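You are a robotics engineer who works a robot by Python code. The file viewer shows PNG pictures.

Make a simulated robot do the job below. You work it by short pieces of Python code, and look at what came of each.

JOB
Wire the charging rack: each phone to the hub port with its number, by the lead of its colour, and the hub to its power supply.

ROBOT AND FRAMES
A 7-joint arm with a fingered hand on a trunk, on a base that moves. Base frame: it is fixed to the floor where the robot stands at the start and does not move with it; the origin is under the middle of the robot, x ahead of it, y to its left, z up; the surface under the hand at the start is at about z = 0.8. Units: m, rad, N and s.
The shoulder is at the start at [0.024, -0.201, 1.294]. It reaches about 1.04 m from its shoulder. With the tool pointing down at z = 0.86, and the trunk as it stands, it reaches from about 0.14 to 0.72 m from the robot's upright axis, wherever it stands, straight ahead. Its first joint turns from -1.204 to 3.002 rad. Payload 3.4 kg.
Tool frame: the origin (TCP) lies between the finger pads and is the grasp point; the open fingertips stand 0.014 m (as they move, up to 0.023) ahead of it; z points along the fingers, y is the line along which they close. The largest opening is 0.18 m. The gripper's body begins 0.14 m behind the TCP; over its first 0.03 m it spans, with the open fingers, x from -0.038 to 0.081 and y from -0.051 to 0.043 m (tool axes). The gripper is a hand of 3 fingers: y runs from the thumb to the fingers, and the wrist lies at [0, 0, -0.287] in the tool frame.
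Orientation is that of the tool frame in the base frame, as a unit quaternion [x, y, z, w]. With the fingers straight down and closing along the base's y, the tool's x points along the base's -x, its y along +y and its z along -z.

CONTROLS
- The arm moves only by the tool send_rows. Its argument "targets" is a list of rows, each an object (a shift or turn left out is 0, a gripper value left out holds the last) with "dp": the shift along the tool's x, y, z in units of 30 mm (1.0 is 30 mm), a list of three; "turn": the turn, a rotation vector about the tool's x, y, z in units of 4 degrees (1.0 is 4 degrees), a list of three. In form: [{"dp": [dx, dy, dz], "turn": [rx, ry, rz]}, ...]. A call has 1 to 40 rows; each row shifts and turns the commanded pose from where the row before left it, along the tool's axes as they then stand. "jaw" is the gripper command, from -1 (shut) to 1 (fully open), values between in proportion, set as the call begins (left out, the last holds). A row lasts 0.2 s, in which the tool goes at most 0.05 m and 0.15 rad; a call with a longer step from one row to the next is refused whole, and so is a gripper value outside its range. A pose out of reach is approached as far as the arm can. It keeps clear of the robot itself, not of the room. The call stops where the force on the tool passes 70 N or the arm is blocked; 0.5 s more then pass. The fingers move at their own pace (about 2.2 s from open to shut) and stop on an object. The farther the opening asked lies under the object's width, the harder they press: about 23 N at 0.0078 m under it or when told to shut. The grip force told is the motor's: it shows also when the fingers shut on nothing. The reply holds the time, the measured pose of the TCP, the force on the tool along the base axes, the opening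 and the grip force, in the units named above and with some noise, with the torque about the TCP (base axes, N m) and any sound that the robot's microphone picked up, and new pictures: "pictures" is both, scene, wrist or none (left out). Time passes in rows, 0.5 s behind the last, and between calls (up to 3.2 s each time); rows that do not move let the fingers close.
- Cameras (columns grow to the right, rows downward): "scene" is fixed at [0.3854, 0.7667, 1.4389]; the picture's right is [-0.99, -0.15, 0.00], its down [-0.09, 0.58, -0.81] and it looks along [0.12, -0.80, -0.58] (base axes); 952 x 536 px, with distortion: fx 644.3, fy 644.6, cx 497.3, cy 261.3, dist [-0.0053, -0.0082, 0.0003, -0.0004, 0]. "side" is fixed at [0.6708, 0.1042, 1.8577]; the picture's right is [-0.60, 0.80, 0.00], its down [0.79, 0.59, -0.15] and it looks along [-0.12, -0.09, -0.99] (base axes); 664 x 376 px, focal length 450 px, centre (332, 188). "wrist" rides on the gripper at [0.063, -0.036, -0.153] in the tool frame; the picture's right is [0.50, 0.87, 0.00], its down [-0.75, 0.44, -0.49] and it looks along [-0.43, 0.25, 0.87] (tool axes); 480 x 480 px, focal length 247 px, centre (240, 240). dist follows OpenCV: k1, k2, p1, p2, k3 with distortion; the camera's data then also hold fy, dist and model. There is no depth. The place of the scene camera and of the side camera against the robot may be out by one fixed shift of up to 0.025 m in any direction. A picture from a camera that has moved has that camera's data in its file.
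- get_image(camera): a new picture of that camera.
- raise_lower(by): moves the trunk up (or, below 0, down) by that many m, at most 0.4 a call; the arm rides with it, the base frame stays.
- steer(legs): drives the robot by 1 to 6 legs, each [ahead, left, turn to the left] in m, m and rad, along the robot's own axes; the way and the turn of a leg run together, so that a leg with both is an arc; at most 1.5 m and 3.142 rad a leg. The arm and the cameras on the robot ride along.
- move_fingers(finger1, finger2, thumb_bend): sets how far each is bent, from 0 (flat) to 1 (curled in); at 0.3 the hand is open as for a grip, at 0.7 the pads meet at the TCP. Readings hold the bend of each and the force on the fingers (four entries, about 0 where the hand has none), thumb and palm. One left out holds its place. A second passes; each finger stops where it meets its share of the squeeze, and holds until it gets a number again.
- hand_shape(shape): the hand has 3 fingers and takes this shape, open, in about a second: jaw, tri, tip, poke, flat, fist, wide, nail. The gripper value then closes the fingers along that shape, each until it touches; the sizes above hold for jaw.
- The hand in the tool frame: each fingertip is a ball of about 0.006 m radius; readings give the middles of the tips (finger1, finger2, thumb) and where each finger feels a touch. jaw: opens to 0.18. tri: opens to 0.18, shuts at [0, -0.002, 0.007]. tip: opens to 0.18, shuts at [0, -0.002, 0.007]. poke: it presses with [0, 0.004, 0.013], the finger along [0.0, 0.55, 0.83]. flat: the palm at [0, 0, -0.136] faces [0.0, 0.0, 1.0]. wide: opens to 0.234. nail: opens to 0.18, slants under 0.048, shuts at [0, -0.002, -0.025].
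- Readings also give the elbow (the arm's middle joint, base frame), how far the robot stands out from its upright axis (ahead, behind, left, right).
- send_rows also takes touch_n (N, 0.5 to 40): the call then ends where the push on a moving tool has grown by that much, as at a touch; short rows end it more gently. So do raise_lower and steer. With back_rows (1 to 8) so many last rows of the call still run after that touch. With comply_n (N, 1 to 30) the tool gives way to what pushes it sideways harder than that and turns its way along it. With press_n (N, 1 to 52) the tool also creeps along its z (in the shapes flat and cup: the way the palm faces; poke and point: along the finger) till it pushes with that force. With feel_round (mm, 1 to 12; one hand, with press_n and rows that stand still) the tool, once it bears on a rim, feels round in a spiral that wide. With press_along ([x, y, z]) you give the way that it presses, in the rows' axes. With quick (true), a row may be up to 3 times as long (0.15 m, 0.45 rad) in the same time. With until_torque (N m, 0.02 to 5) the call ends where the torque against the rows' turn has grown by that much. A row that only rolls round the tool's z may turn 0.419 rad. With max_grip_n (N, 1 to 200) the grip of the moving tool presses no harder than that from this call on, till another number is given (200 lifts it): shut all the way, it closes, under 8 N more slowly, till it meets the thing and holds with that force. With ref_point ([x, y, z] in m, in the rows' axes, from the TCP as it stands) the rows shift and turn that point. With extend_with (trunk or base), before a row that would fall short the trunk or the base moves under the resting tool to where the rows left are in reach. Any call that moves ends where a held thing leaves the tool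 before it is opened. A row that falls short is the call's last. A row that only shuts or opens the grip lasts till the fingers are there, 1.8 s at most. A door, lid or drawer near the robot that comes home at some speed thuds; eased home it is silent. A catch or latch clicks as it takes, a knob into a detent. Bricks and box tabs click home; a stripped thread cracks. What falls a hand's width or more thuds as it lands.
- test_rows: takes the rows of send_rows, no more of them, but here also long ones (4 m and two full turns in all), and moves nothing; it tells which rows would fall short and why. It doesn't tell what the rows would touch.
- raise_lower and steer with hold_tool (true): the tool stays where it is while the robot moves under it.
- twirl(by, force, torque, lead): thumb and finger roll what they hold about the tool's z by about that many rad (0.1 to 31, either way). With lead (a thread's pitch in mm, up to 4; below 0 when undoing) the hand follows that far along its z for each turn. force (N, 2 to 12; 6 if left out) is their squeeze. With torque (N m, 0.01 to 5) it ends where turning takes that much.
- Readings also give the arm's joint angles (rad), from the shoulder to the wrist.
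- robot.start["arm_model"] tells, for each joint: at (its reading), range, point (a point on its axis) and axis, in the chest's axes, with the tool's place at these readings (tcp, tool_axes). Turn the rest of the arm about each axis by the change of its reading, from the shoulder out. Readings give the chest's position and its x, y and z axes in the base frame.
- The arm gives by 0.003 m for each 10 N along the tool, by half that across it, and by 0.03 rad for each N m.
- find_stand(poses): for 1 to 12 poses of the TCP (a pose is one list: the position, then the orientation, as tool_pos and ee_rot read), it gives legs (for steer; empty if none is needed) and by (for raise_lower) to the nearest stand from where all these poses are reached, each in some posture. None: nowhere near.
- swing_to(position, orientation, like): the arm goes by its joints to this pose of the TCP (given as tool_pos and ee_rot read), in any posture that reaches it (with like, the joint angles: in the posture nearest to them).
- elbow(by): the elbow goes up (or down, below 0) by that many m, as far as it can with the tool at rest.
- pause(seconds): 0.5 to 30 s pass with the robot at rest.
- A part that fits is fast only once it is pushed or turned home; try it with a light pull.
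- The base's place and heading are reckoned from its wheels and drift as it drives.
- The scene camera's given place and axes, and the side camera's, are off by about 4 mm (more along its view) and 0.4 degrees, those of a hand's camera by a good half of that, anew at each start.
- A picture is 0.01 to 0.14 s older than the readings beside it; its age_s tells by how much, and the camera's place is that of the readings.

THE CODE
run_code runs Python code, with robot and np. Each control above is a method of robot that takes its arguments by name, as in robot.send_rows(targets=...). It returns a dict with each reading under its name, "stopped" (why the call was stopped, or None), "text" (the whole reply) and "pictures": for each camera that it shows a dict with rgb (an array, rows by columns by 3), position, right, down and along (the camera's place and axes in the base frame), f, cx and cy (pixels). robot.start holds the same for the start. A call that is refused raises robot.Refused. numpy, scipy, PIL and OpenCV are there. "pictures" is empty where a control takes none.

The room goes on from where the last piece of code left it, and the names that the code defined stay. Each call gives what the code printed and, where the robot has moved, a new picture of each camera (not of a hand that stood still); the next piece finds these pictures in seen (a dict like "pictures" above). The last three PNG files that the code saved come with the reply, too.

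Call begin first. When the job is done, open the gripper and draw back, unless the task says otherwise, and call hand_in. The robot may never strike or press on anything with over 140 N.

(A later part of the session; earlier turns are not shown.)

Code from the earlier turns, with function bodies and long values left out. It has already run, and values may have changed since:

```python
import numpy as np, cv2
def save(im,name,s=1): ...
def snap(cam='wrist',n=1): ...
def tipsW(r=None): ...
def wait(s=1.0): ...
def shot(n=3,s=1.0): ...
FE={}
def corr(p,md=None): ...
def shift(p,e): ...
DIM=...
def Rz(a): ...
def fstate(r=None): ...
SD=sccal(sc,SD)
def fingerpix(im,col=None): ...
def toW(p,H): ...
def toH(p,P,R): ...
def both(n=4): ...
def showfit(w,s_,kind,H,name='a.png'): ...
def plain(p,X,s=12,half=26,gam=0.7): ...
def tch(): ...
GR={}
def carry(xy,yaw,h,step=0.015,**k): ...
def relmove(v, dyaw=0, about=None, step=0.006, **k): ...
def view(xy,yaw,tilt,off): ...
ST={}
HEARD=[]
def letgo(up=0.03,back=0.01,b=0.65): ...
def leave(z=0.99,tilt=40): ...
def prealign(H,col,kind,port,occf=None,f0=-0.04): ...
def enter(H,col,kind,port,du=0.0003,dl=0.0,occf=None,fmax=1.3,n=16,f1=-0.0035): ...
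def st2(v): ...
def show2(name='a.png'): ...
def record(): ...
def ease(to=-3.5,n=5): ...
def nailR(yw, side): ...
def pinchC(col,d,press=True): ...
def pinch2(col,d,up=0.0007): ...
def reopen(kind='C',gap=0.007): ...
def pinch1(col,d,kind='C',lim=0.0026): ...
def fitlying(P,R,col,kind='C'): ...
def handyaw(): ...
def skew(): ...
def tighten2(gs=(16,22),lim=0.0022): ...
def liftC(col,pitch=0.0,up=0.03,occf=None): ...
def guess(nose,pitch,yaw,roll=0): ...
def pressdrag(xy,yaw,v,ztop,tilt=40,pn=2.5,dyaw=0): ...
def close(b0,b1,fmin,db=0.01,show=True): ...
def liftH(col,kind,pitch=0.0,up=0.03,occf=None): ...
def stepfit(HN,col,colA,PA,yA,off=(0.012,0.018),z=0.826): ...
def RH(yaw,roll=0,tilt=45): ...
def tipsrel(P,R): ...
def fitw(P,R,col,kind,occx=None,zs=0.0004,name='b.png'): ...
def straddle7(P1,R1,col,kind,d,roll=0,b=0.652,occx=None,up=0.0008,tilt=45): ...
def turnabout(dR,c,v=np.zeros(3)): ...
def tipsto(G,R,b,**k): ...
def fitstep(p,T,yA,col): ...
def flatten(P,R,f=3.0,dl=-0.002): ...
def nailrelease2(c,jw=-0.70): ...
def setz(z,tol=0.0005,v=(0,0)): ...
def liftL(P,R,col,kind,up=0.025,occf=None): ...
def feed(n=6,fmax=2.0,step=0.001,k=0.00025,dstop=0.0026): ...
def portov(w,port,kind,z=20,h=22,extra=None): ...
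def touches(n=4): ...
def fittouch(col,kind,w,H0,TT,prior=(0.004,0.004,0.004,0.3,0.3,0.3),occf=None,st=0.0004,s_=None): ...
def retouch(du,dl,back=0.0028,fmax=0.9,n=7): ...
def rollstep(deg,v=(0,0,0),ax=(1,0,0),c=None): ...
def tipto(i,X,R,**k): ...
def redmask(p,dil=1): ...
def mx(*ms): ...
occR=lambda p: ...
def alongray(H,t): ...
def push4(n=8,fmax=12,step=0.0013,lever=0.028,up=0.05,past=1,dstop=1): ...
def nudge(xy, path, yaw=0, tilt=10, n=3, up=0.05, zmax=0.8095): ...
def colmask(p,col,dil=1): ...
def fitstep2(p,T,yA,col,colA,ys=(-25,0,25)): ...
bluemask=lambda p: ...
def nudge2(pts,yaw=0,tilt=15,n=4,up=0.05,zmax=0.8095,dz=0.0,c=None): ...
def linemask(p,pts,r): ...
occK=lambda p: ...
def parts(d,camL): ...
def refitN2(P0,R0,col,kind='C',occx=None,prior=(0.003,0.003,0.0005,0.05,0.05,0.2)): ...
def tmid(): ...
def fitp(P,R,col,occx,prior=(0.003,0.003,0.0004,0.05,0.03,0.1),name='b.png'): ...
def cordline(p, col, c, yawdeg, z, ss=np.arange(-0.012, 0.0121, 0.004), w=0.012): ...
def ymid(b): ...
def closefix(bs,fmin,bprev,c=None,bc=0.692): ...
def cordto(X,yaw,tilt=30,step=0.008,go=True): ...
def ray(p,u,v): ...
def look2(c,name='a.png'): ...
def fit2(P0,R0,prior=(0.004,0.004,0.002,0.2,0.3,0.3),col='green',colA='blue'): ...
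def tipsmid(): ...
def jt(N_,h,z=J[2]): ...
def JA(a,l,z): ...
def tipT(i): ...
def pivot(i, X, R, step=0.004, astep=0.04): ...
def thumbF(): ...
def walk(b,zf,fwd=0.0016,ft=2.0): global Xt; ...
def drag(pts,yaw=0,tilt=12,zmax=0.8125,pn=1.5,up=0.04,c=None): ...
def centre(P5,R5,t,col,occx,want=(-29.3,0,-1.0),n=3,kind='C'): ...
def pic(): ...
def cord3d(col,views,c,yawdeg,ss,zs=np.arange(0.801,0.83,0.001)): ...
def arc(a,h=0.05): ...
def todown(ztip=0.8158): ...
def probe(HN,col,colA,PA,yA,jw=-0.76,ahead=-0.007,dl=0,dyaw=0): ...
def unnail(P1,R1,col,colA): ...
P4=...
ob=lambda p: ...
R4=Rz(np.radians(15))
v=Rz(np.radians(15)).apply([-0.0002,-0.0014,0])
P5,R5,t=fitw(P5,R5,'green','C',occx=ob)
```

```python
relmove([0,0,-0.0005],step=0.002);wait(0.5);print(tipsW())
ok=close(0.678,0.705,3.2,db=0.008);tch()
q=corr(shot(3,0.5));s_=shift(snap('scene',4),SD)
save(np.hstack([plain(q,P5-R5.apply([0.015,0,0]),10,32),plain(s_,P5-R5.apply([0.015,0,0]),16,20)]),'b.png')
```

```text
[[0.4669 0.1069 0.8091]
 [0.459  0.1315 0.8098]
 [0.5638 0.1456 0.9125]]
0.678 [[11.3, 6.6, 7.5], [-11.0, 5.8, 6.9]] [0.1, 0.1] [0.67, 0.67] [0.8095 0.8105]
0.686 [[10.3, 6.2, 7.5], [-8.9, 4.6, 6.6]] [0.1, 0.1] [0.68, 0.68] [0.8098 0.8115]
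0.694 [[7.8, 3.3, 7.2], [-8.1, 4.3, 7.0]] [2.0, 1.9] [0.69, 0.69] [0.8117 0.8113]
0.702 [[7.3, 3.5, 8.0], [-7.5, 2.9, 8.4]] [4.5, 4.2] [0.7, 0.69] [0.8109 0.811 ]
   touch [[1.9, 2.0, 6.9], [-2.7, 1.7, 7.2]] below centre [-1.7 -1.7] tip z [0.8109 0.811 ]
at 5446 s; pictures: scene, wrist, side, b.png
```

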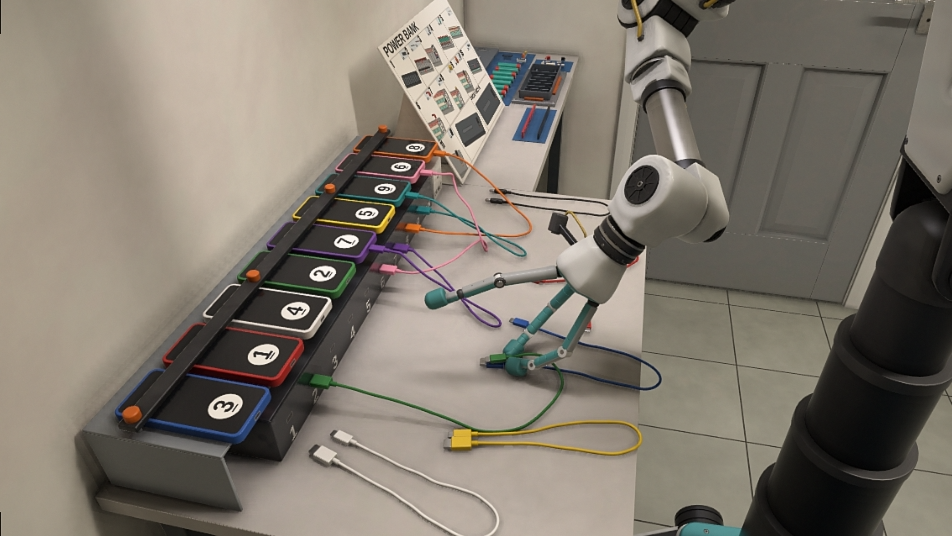

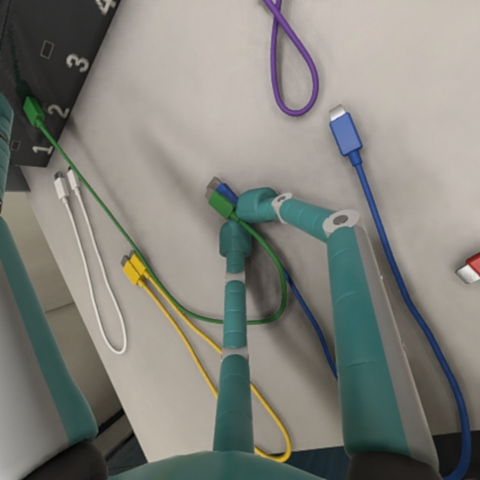

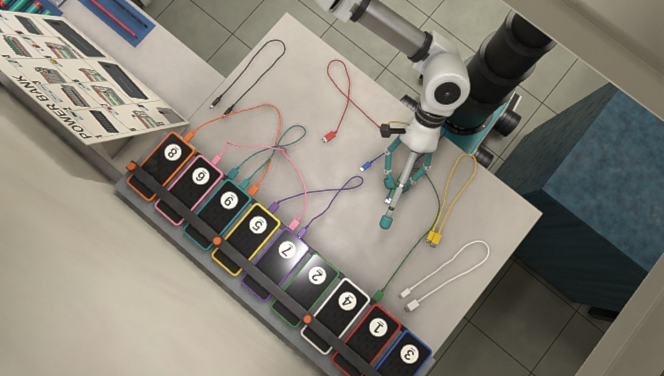

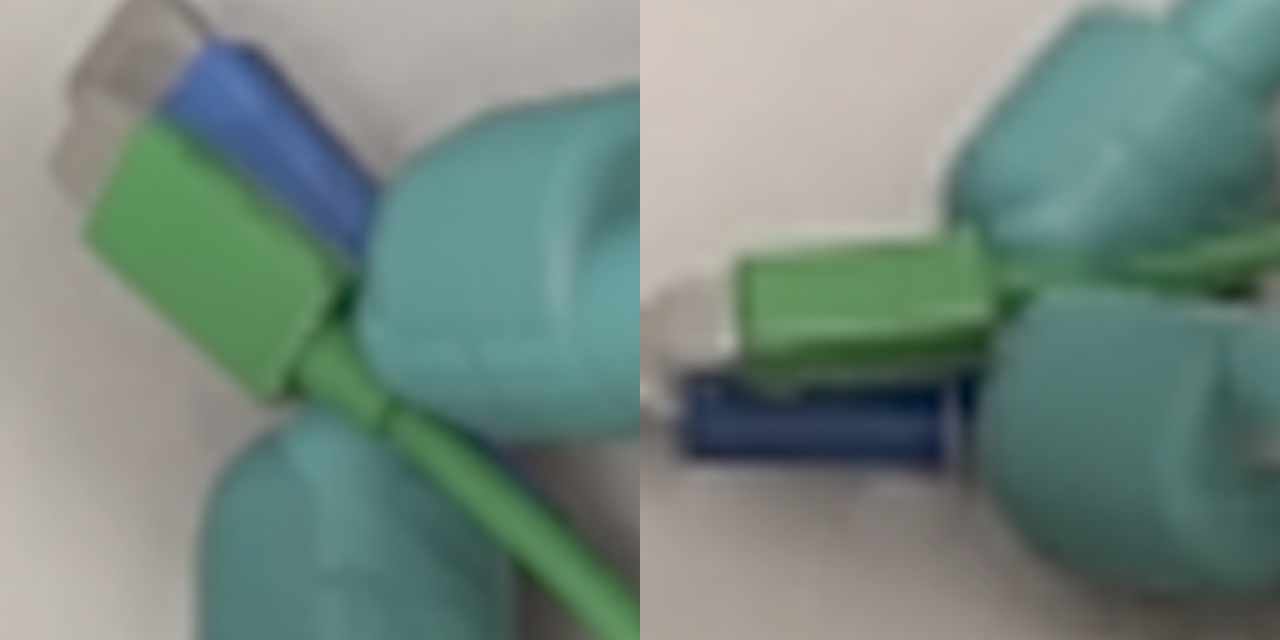

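```python
print({k:GR[k] for k in GR if k in('tilt','kind','d','z0','b','yaw')})
u=(q['position']-P5);u/=np.linalg.norm(u)
H0=toH(q,P5+u*0.003+R5.apply([0.002,0,0]),R5)
relmove([0,0,0.008],step=0.002);relmove([0,0,0.017],step=0.004);fstate()
w,s_=both();TT=touches(3);print(TT*1000)
og=lambda p:mx(fingerpix(p['rgb']),colmask(p,'blue'))
H=fittouch('green','C',w,H0,TT,prior=(.003,.003,.003,.15,.2,.15),occf=og,s_=s_,st=0.0008)
P,R=toW(w,H);print(P,R.as_euler('ZYX',degrees=True));showfit(w,s_,'C',H,'b.png');tch()
```

```text
{'kind': 'C', 'tilt': 36, 'd': 0.026299999999999997, 'b': 0.7020000000000001}
tips [[7.3, 3.5, 8.0], [-7.5, 2.9, 8.4], [-0.5, -137.8, -15.0]] f 4.4 4.3 0.0 g 4.3 w 0.1269 F [0.3, 0.6, 0.0] z 0.8435
no rack features
[[ 2.      1.9     7.3333]
 [-2.9667  1.7667  6.8   ]]
d [ 3.4  1.2 -0.5] [-6.7  2.7  1.1] +- [0.13 0.15 0.21] [2.  0.9 0.6] rms 4.98 touch [[-26.9, -3.0, -0.3], [-27.0, 1.9, 0.2]]
[0.4904 0.1299 0.837 ] [16.0216 -0.6272  1.3059]
   touch [[2.2, 1.7, 7.2], [-3.2, 2.1, 7.1]] below centre [-1.7 -1.5] tip z [0.8348 0.8349]
at 5453 s; pictures: scene, wrist, side, b.png
```

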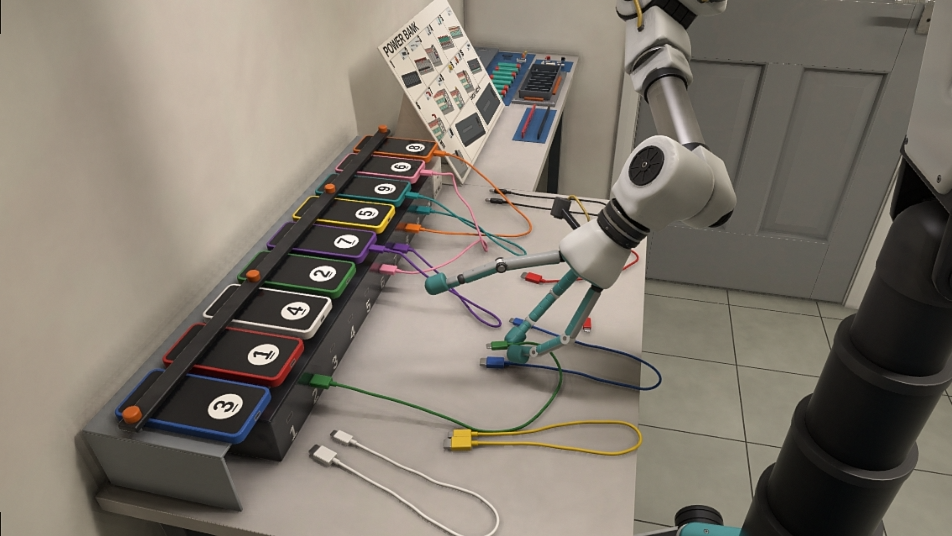

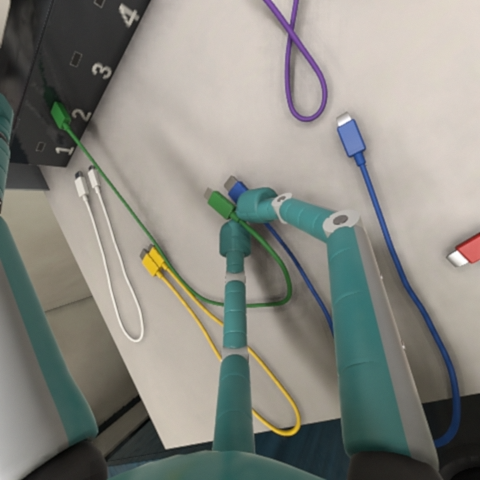

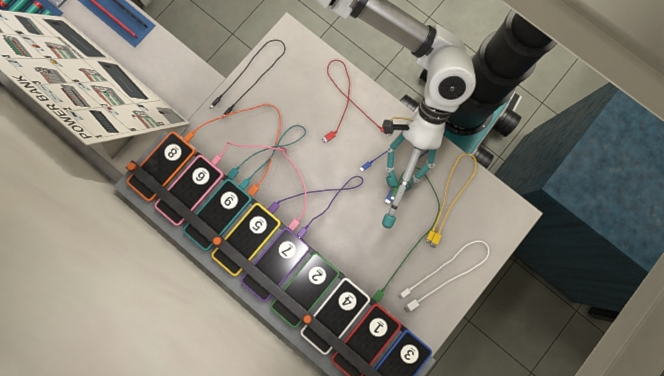

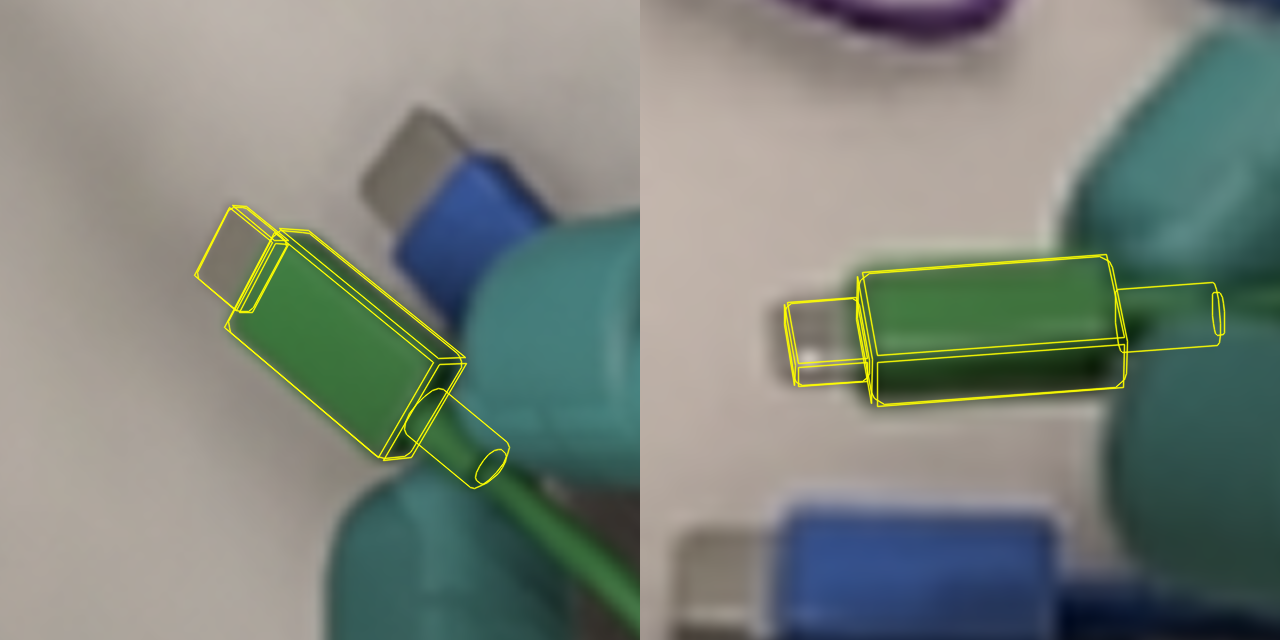

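```python
print(FE['pgreen'])
carry([0.50,0.125],10,0.07,step=0.008);tch()
carry([0.60,0.105],-3,0.095,step=0.008);tch()
H,w=prealign(H,'green','C','pgreen');tch()
```

```text
[0.6912 0.0989 0.897 ]
at [0.5   0.125] 10 0.07 F [-0.1, 0.6, -0.1] ff [4.4, 4.3]
   touch [[2.2, 2.0, 7.0], [-2.9, 2.3, 7.2]] below centre [-1.7 -1.4] tip z [0.8772 0.8772]
at [0.6   0.105] -3 0.095 F [0.6, -0.6, -0.7] ff [4.4, 4.4]
   touch [[2.0, 1.9, 7.0], [-3.1, 1.7, 7.0]] below centre [-1.8 -1.8] tip z [0.9033 0.9033]
q [1.16, 0.55, -1.87, 1.95, 0.39, -1.37, -1.36] elbow [0.36, -0.22, 1.22]
reg ['h3', 'h4', 'h5', 'pwhite', 'Lwhite', 'pgreen', 'Lgreen'] shift mm [1.1 0.8 0.4] res px 0.36
in hand: d(f,l,u) mm [-0.   0.3  0.7] roll,pitch,yaw [-0.9 -1.7 -0.5] +- [0.15 0.16 0.26] [2.  1.  0.7] rms 5.7
nose to pgreen (f,l,u) mm [-39.54   2.4    1.83] roll,pitch,yaw [-1.  -2.  -0.1]
aligned [-11.37   0.08   1.09]
reg ['h5', 'pwhite', 'Lwhite', 'pgreen', 'Lgreen', 'Lpurple'] shift mm [-0.6  0.9 -0. ] res px 0.48
in hand: d(f,l,u) mm [-0.1  0.2  0. ] roll,pitch,yaw [-0.8  0.3  0.5] +- [0.13 0.13 0.2 ] [1.8 0.8 0.6] rms 4.6
nose to pgreen (f,l,u) mm [-11.47   0.23   1.05] roll,pitch,yaw [-0.9  0.4  0.3]
   touch [[2.1, 2.1, 7.4], [-2.5, 1.9, 7.4]] below centre [-1.2 -1.4] tip z [0.8954 0.8953]
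at 5470 s; pictures: scene, wrist, side, b.png
```

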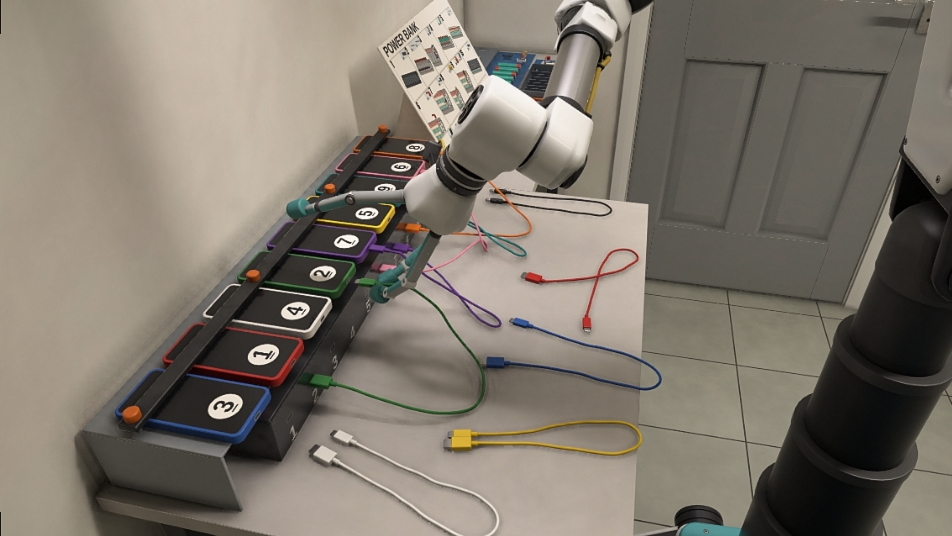

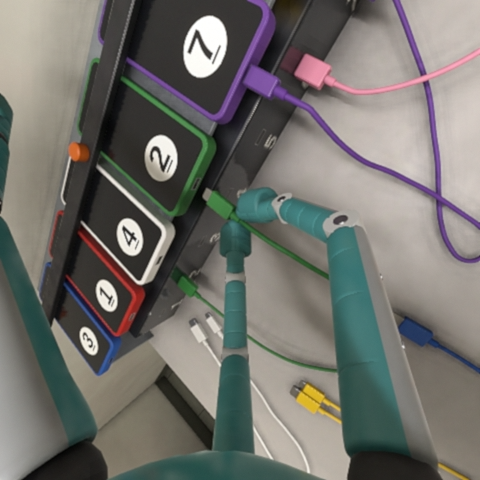

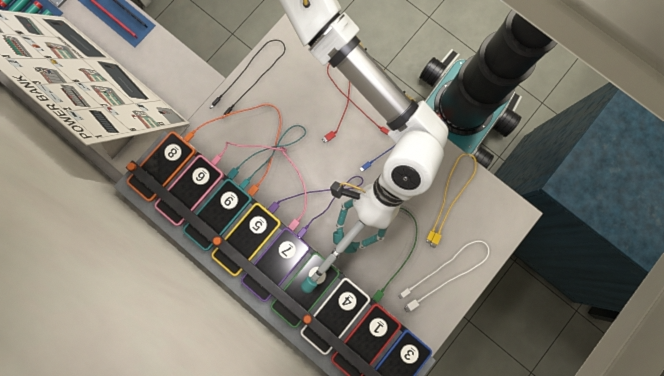

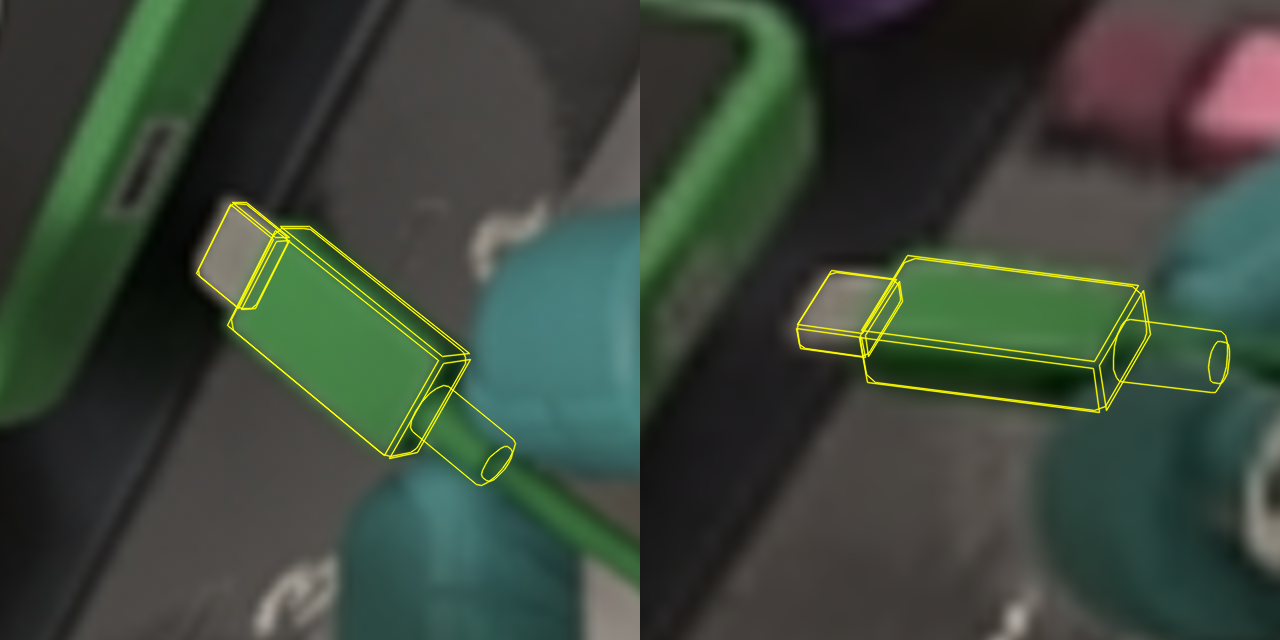

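```python
H=alongray(H,0.0004)
r=enter(H,'green','C','pgreen',du=0.0006,dl=0,fmax=0.9)
```

```text
aligned [-3.03  0.29  0.3 ]
   [-1.4  0.6  0.1] [-0.4  0.   0.3]
   [-1.5  0.4  0.8] [ 0.  -0.1 -0.1]
   [-0.7 -0.4  0.7] [-0.8  0.2 -0.1]
   [ 0.3 -0.3  1.2] [-1.3  0.4 -0.1]
hand [ 0.3 -0.3  1.2] depth -0.3 side 0.1 pitch 0 yaw -0 rms 4 F [-1.   0.2 -0.4] ff [4.4, 4.4]
at 5480 s; pictures: scene, wrist, side, a.png
```

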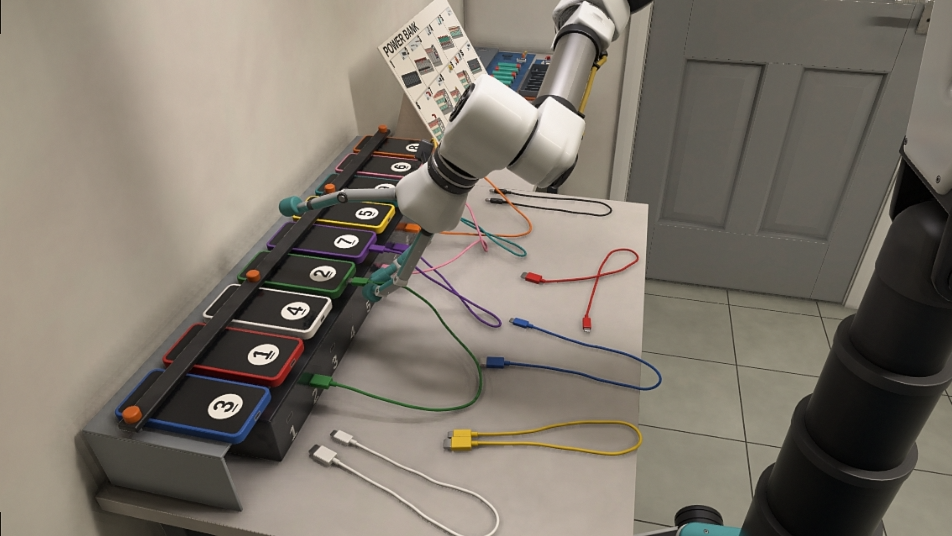

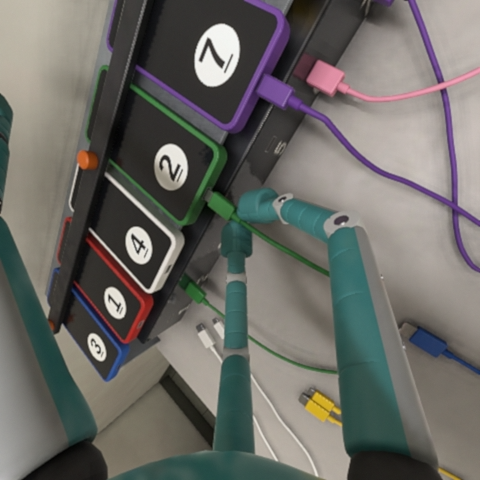

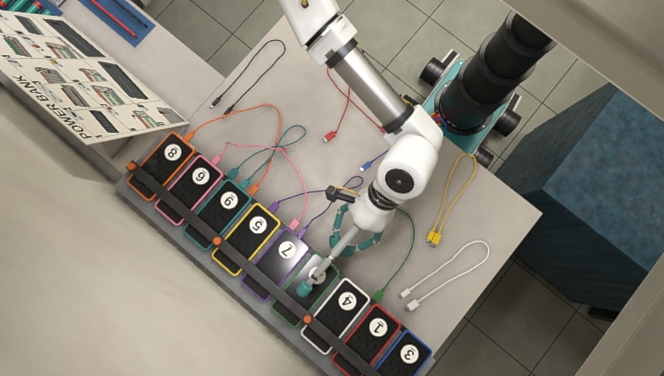

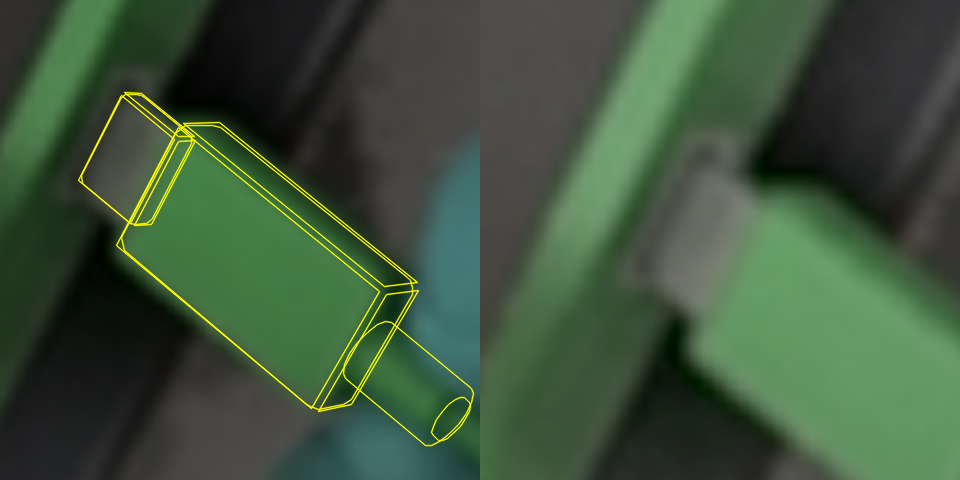

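```python
x,F=st2([0.001,0,0]);x,F=st2([0.001,0,0]);show2();tch()
```

```text
balls [-32.3   0.4   0.8] depth -0.6 side 0.1 pitch 2 yaw 1 F [-1.7  0.1  0.2] [4.5, 4.5]
balls [-33.6  -1.4  -1.3] depth -0.3 side 0.1 pitch -0 yaw 1 F [-2.3  0.1 -0.4] [4.6, 4.5]
   touch [[2.9, 3.9, 7.3], [-2.9, 3.0, 7.0]] below centre [-1.3 -1.4] tip z [0.8935 0.8942]
at 5484 s; pictures: scene, wrist, side, a.png
```

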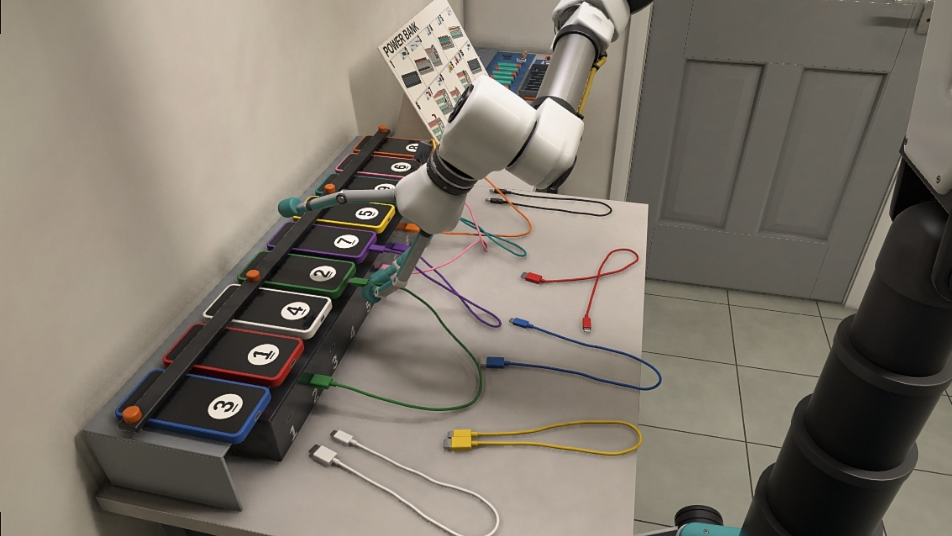

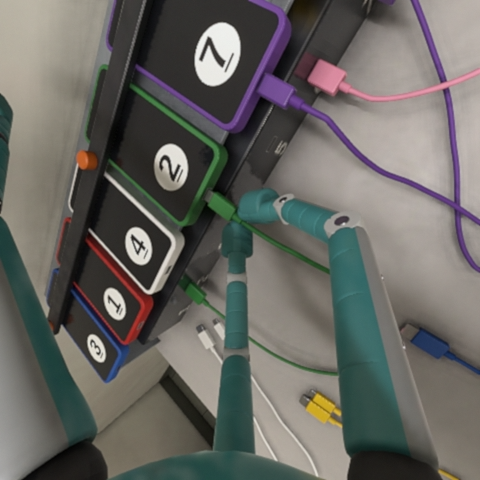

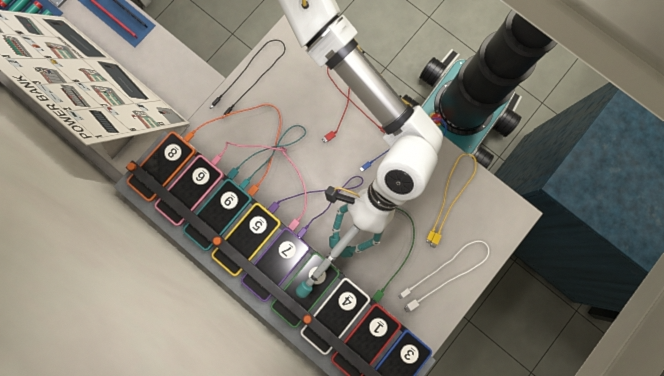

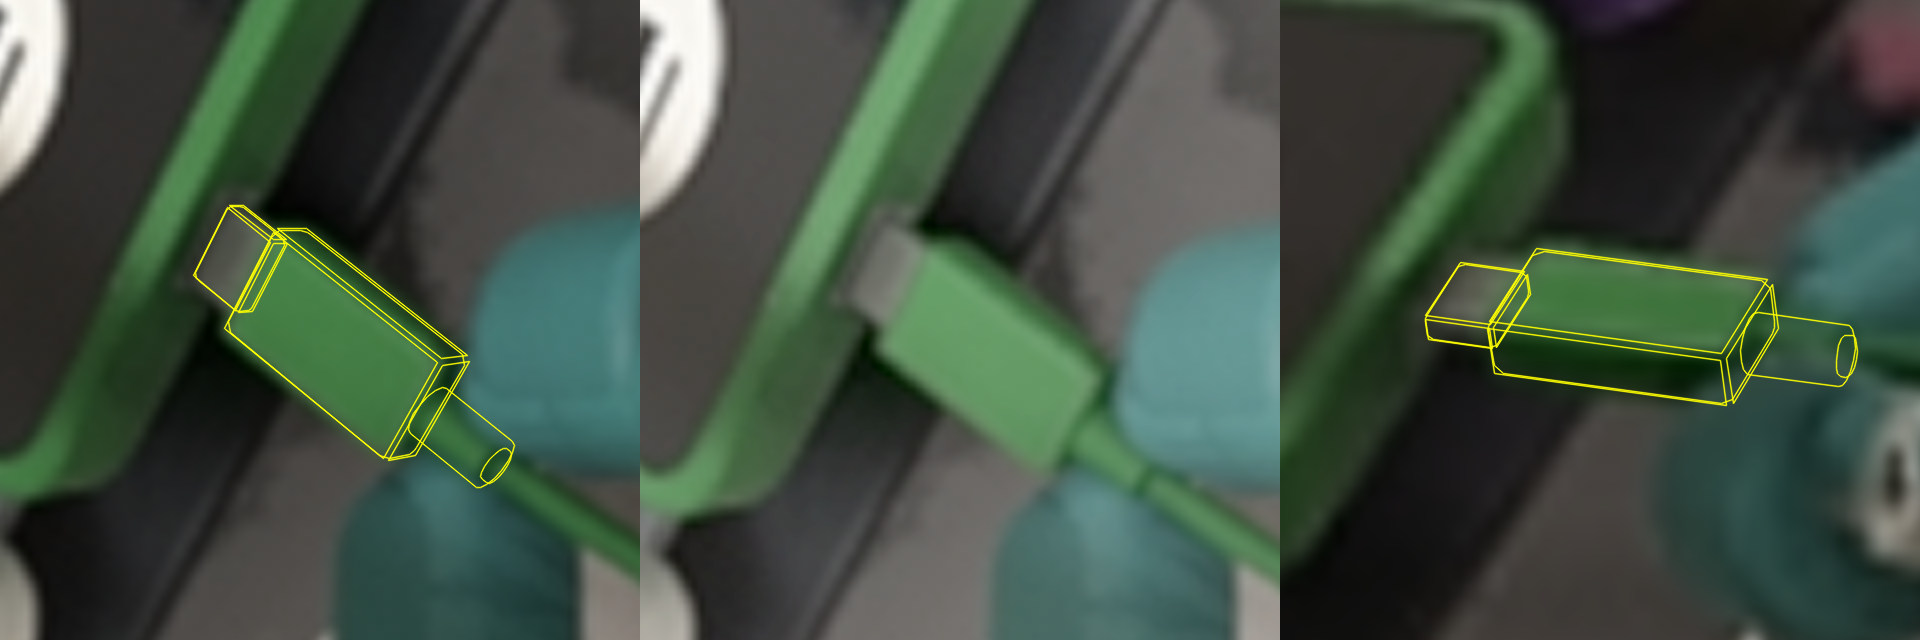

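```python
x,F=push4(n=4,fmax=5.5,step=0.0012);tch()
```

```text
balls [-32.9  -1.1  -0.9] depth 0.0 side 0.2 pitch -0 yaw 0 F [-3.   0.2 -0.1] [4.6, 4.6]
balls [-30.5  -1.2  -0.6] depth 0.2 side 0.1 pitch -0 yaw 1 F [-3.4 -0.2 -0.3] [4.8, 4.8]
balls [-31.1  -1.7  -0.8] depth 0.4 side 0.1 pitch -1 yaw 2 F [-4.   0.  -0.3] [5.0, 4.9]
balls [-32.2  -0.9  -1.7] depth 0.7 side 0.1 pitch -2 yaw 0 F [-5.2 -0.1 -0.5] [5.3, 5.3]
tips [[7.5, 6.5, 7.6], [-6.7, 7.1, 7.9], [-0.5, -137.8, -15.0]] f 5.3 5.3 0.1 g 5.4 w 0.1306 F [-5.2, 0.16, -0.49] z 0.9037
   touch [[3.3, 5.1, 7.1], [-3.2, 4.8, 7.1]] below centre [-1.2 -1.9] tip z [0.8937 0.8932]
at 5489 s; pictures: scene, wrist, side, a.png
```

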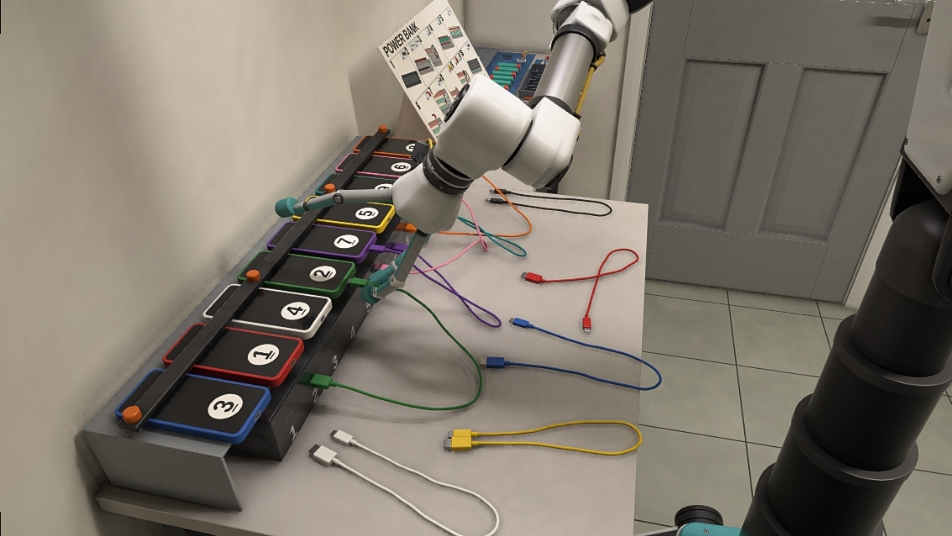

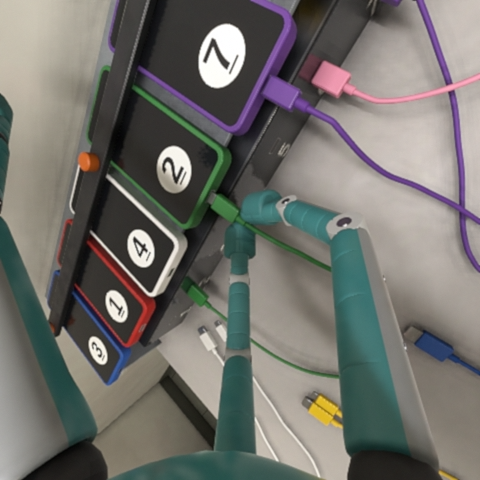

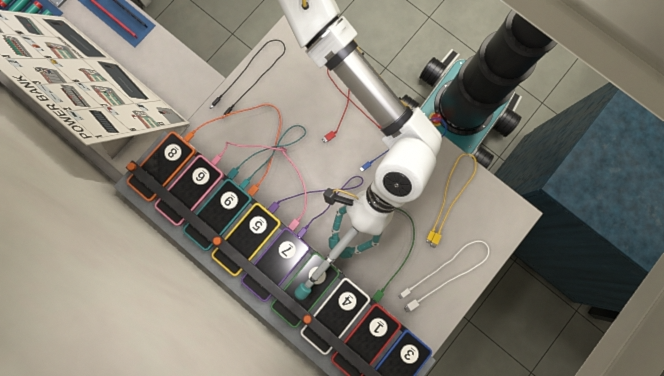

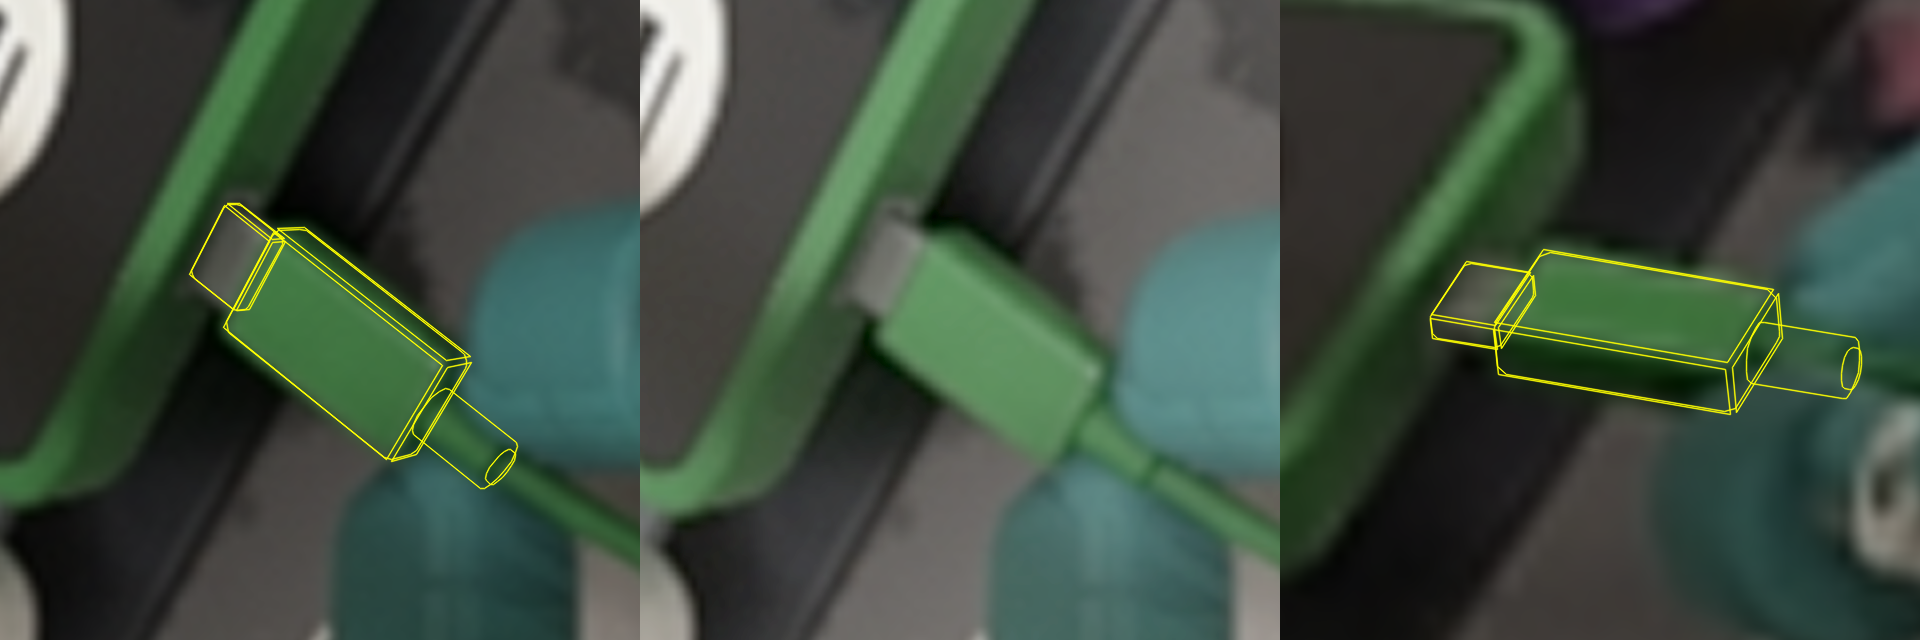

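```python
x,F=push4(n=6,fmax=10,step=0.0013,up=0.15);tch();print(HEARD[-2:])
```

```text
balls [-28.8   0.1   1.3] depth 1.7 side 0.1 pitch 5 yaw 2 F [-6.7 -0.2 -1. ] [5.4, 6.7]
   HEARD snap at 5491.2
balls [-24.9   2.    4. ] depth 1.2 side 0.0 pitch 7 yaw -1 F [-9.6 -0.  -0.8] [7.4, 8.3]
balls [-24.5   1.5   4.1] depth 1.3 side 0.1 pitch 7 yaw -1 F [-10.4  -0.1  -0.8] [7.8, 8.4]
tips [[7.0, -1.0, 6.2], [-5.6, -1.5, 7.0], [-0.5, -137.8, -15.0]] f 7.8 8.4 0.0 g 8.3 w 0.1239 F [-10.47, 0.51, -0.77] z 0.9035
   touch [[4.9, -3.0, 8.0], [-5.2, -2.6, 8.2]] below centre [0.4 0.4] tip z [0.8987 0.8984]
[(4482.6, 'snap'), (5491.2, 'snap')]
at 5494 s; pictures: scene, wrist, side, a.png
```

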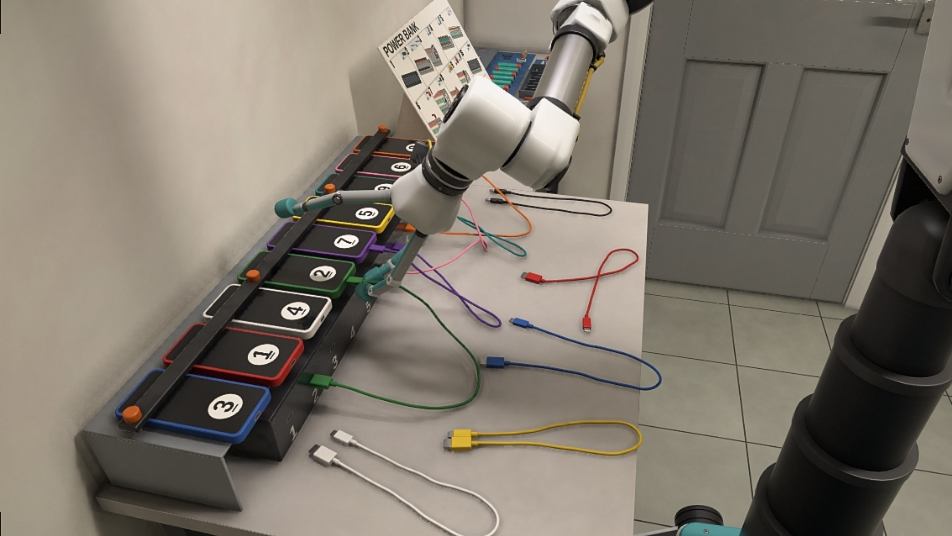

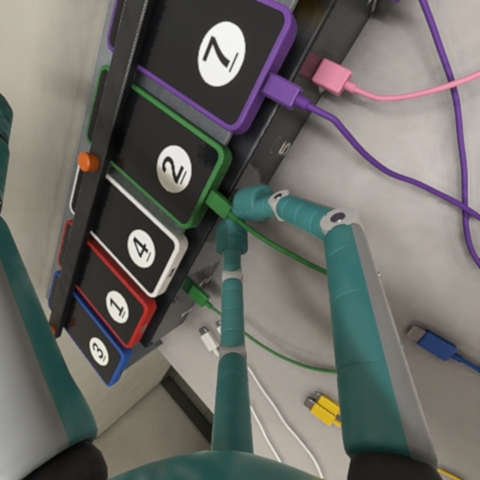

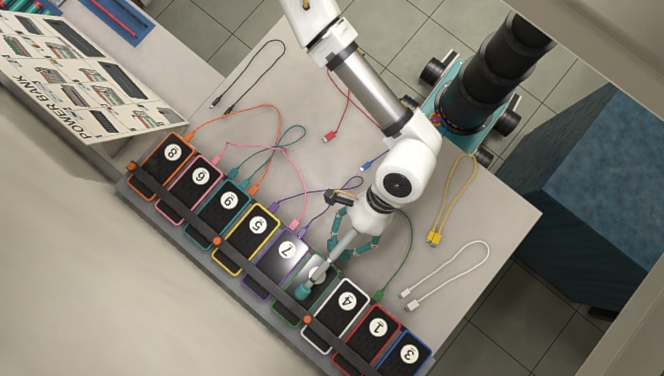

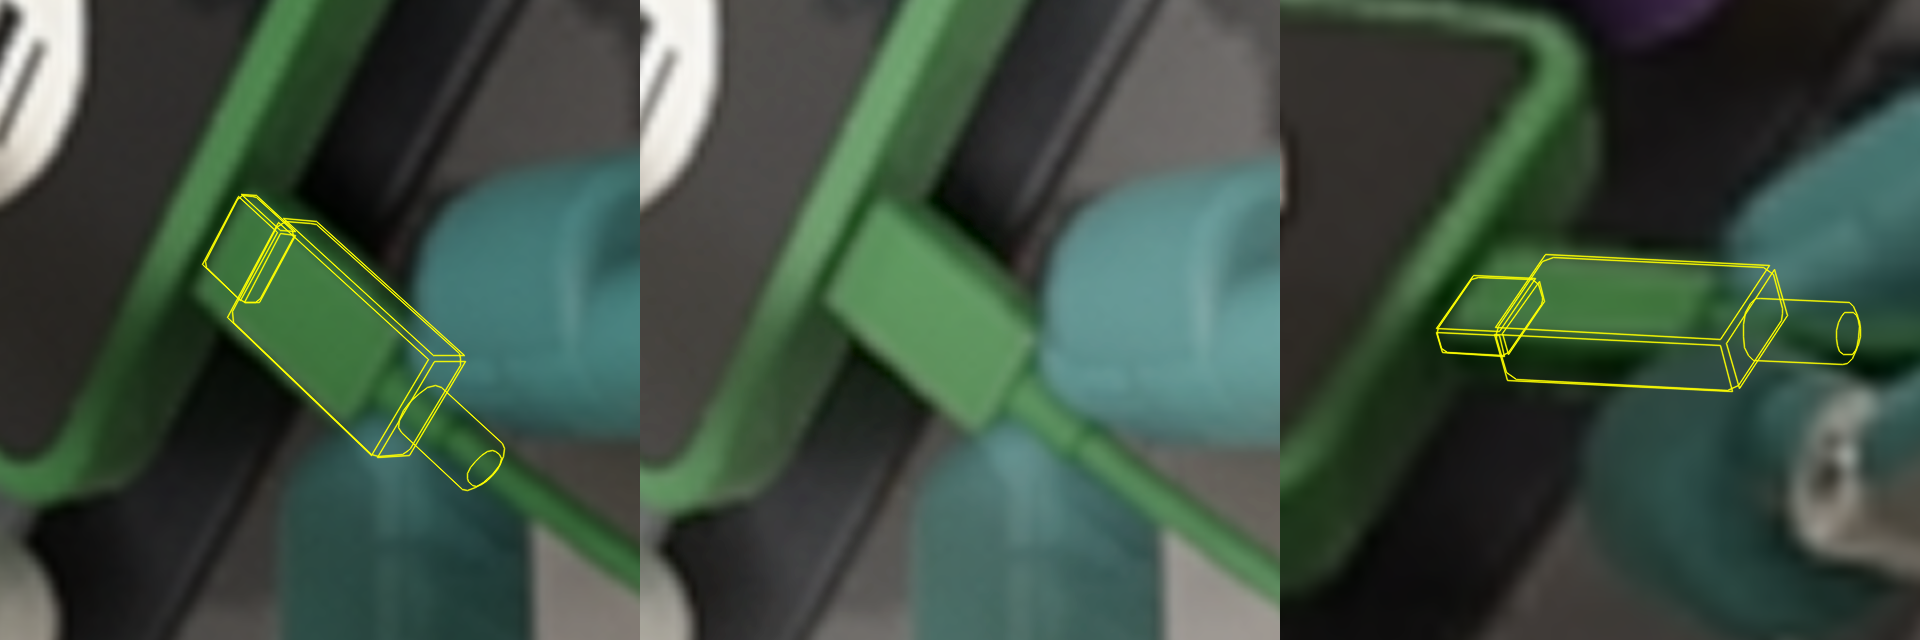

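```python
ST['x']=np.array([0.006,0,0,0]+[0]*(len(ST['x'])-4),float)
ease();letgo(b=0.65);record()
```

```text
F [-8.4 -0.1 -0.8] [6.7, 7.8]
  F [-6.9 -0.2 -0.5] [6.5, 7.1]
  F [-4.7  0.5 -1.1] [5.7, 6.7]
  F [-2.9 -0.1 -1.6] [5.0, 5.9]
tips [[16.2, 10.1, 6.9], [-16.6, 9.1, 7.2], [-0.5, -137.8, -15.0]] f 0.0 0.0 0.0 g 0.0 w 0.1336 F [0.09, 0.13, -0.06] z 0.9016
balls [-46.    0.3  23.6] depth 4.9 side 0.1 pitch 4 yaw -0 F [-0.1  0.1  0. ] [0.0, 0.1]
['h2', 'porange', 'h8', 'pteal', 'h9', 'ppurple', 'h7', 'h6', 'ppink', 'pgreen'] {'pteal': 6.2, 'h9': 9.3, 'ppurple': np.float64(6.2), 'h7': np.float64(9.2), 'h6': 8.2, 'ppink': 5.4, 'pgreen': 4.9}
at 5505 s; pictures: scene, wrist, side, a.png
```

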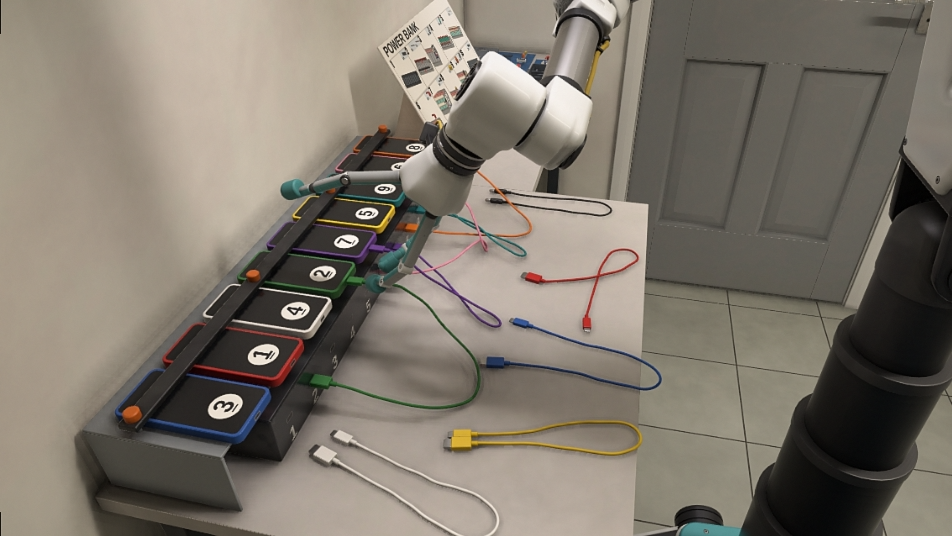

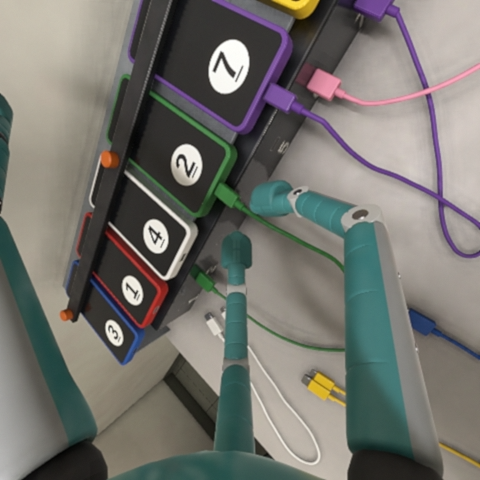

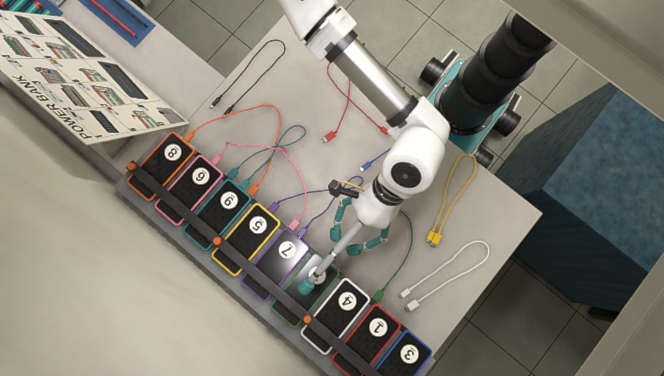

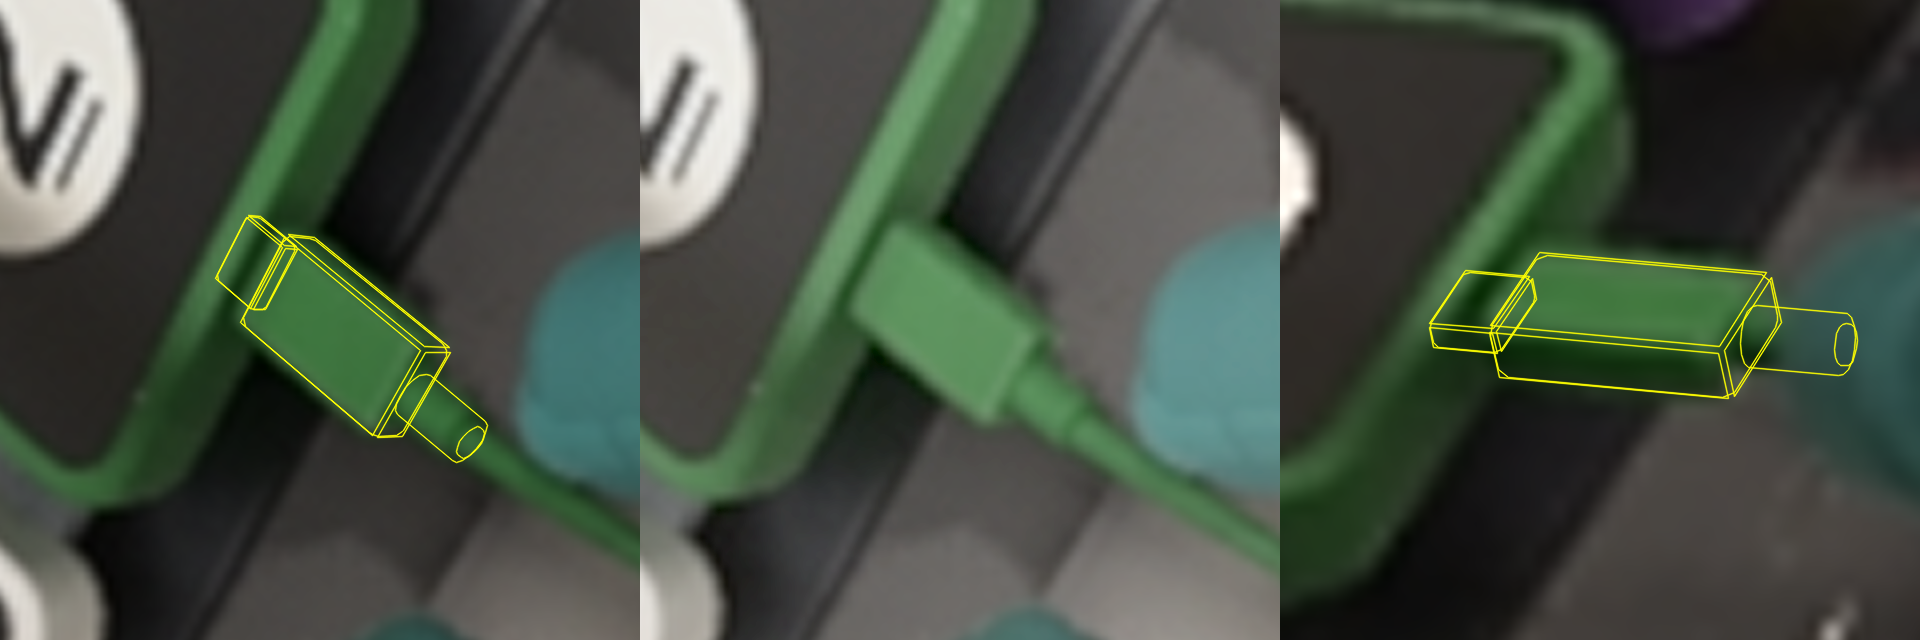

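```python
leave()
p=view([0.46,0.26],0,45,(-0.05,0.06,0.06))
```

```text
at 5515 s; pictures: scene, wrist, side
```

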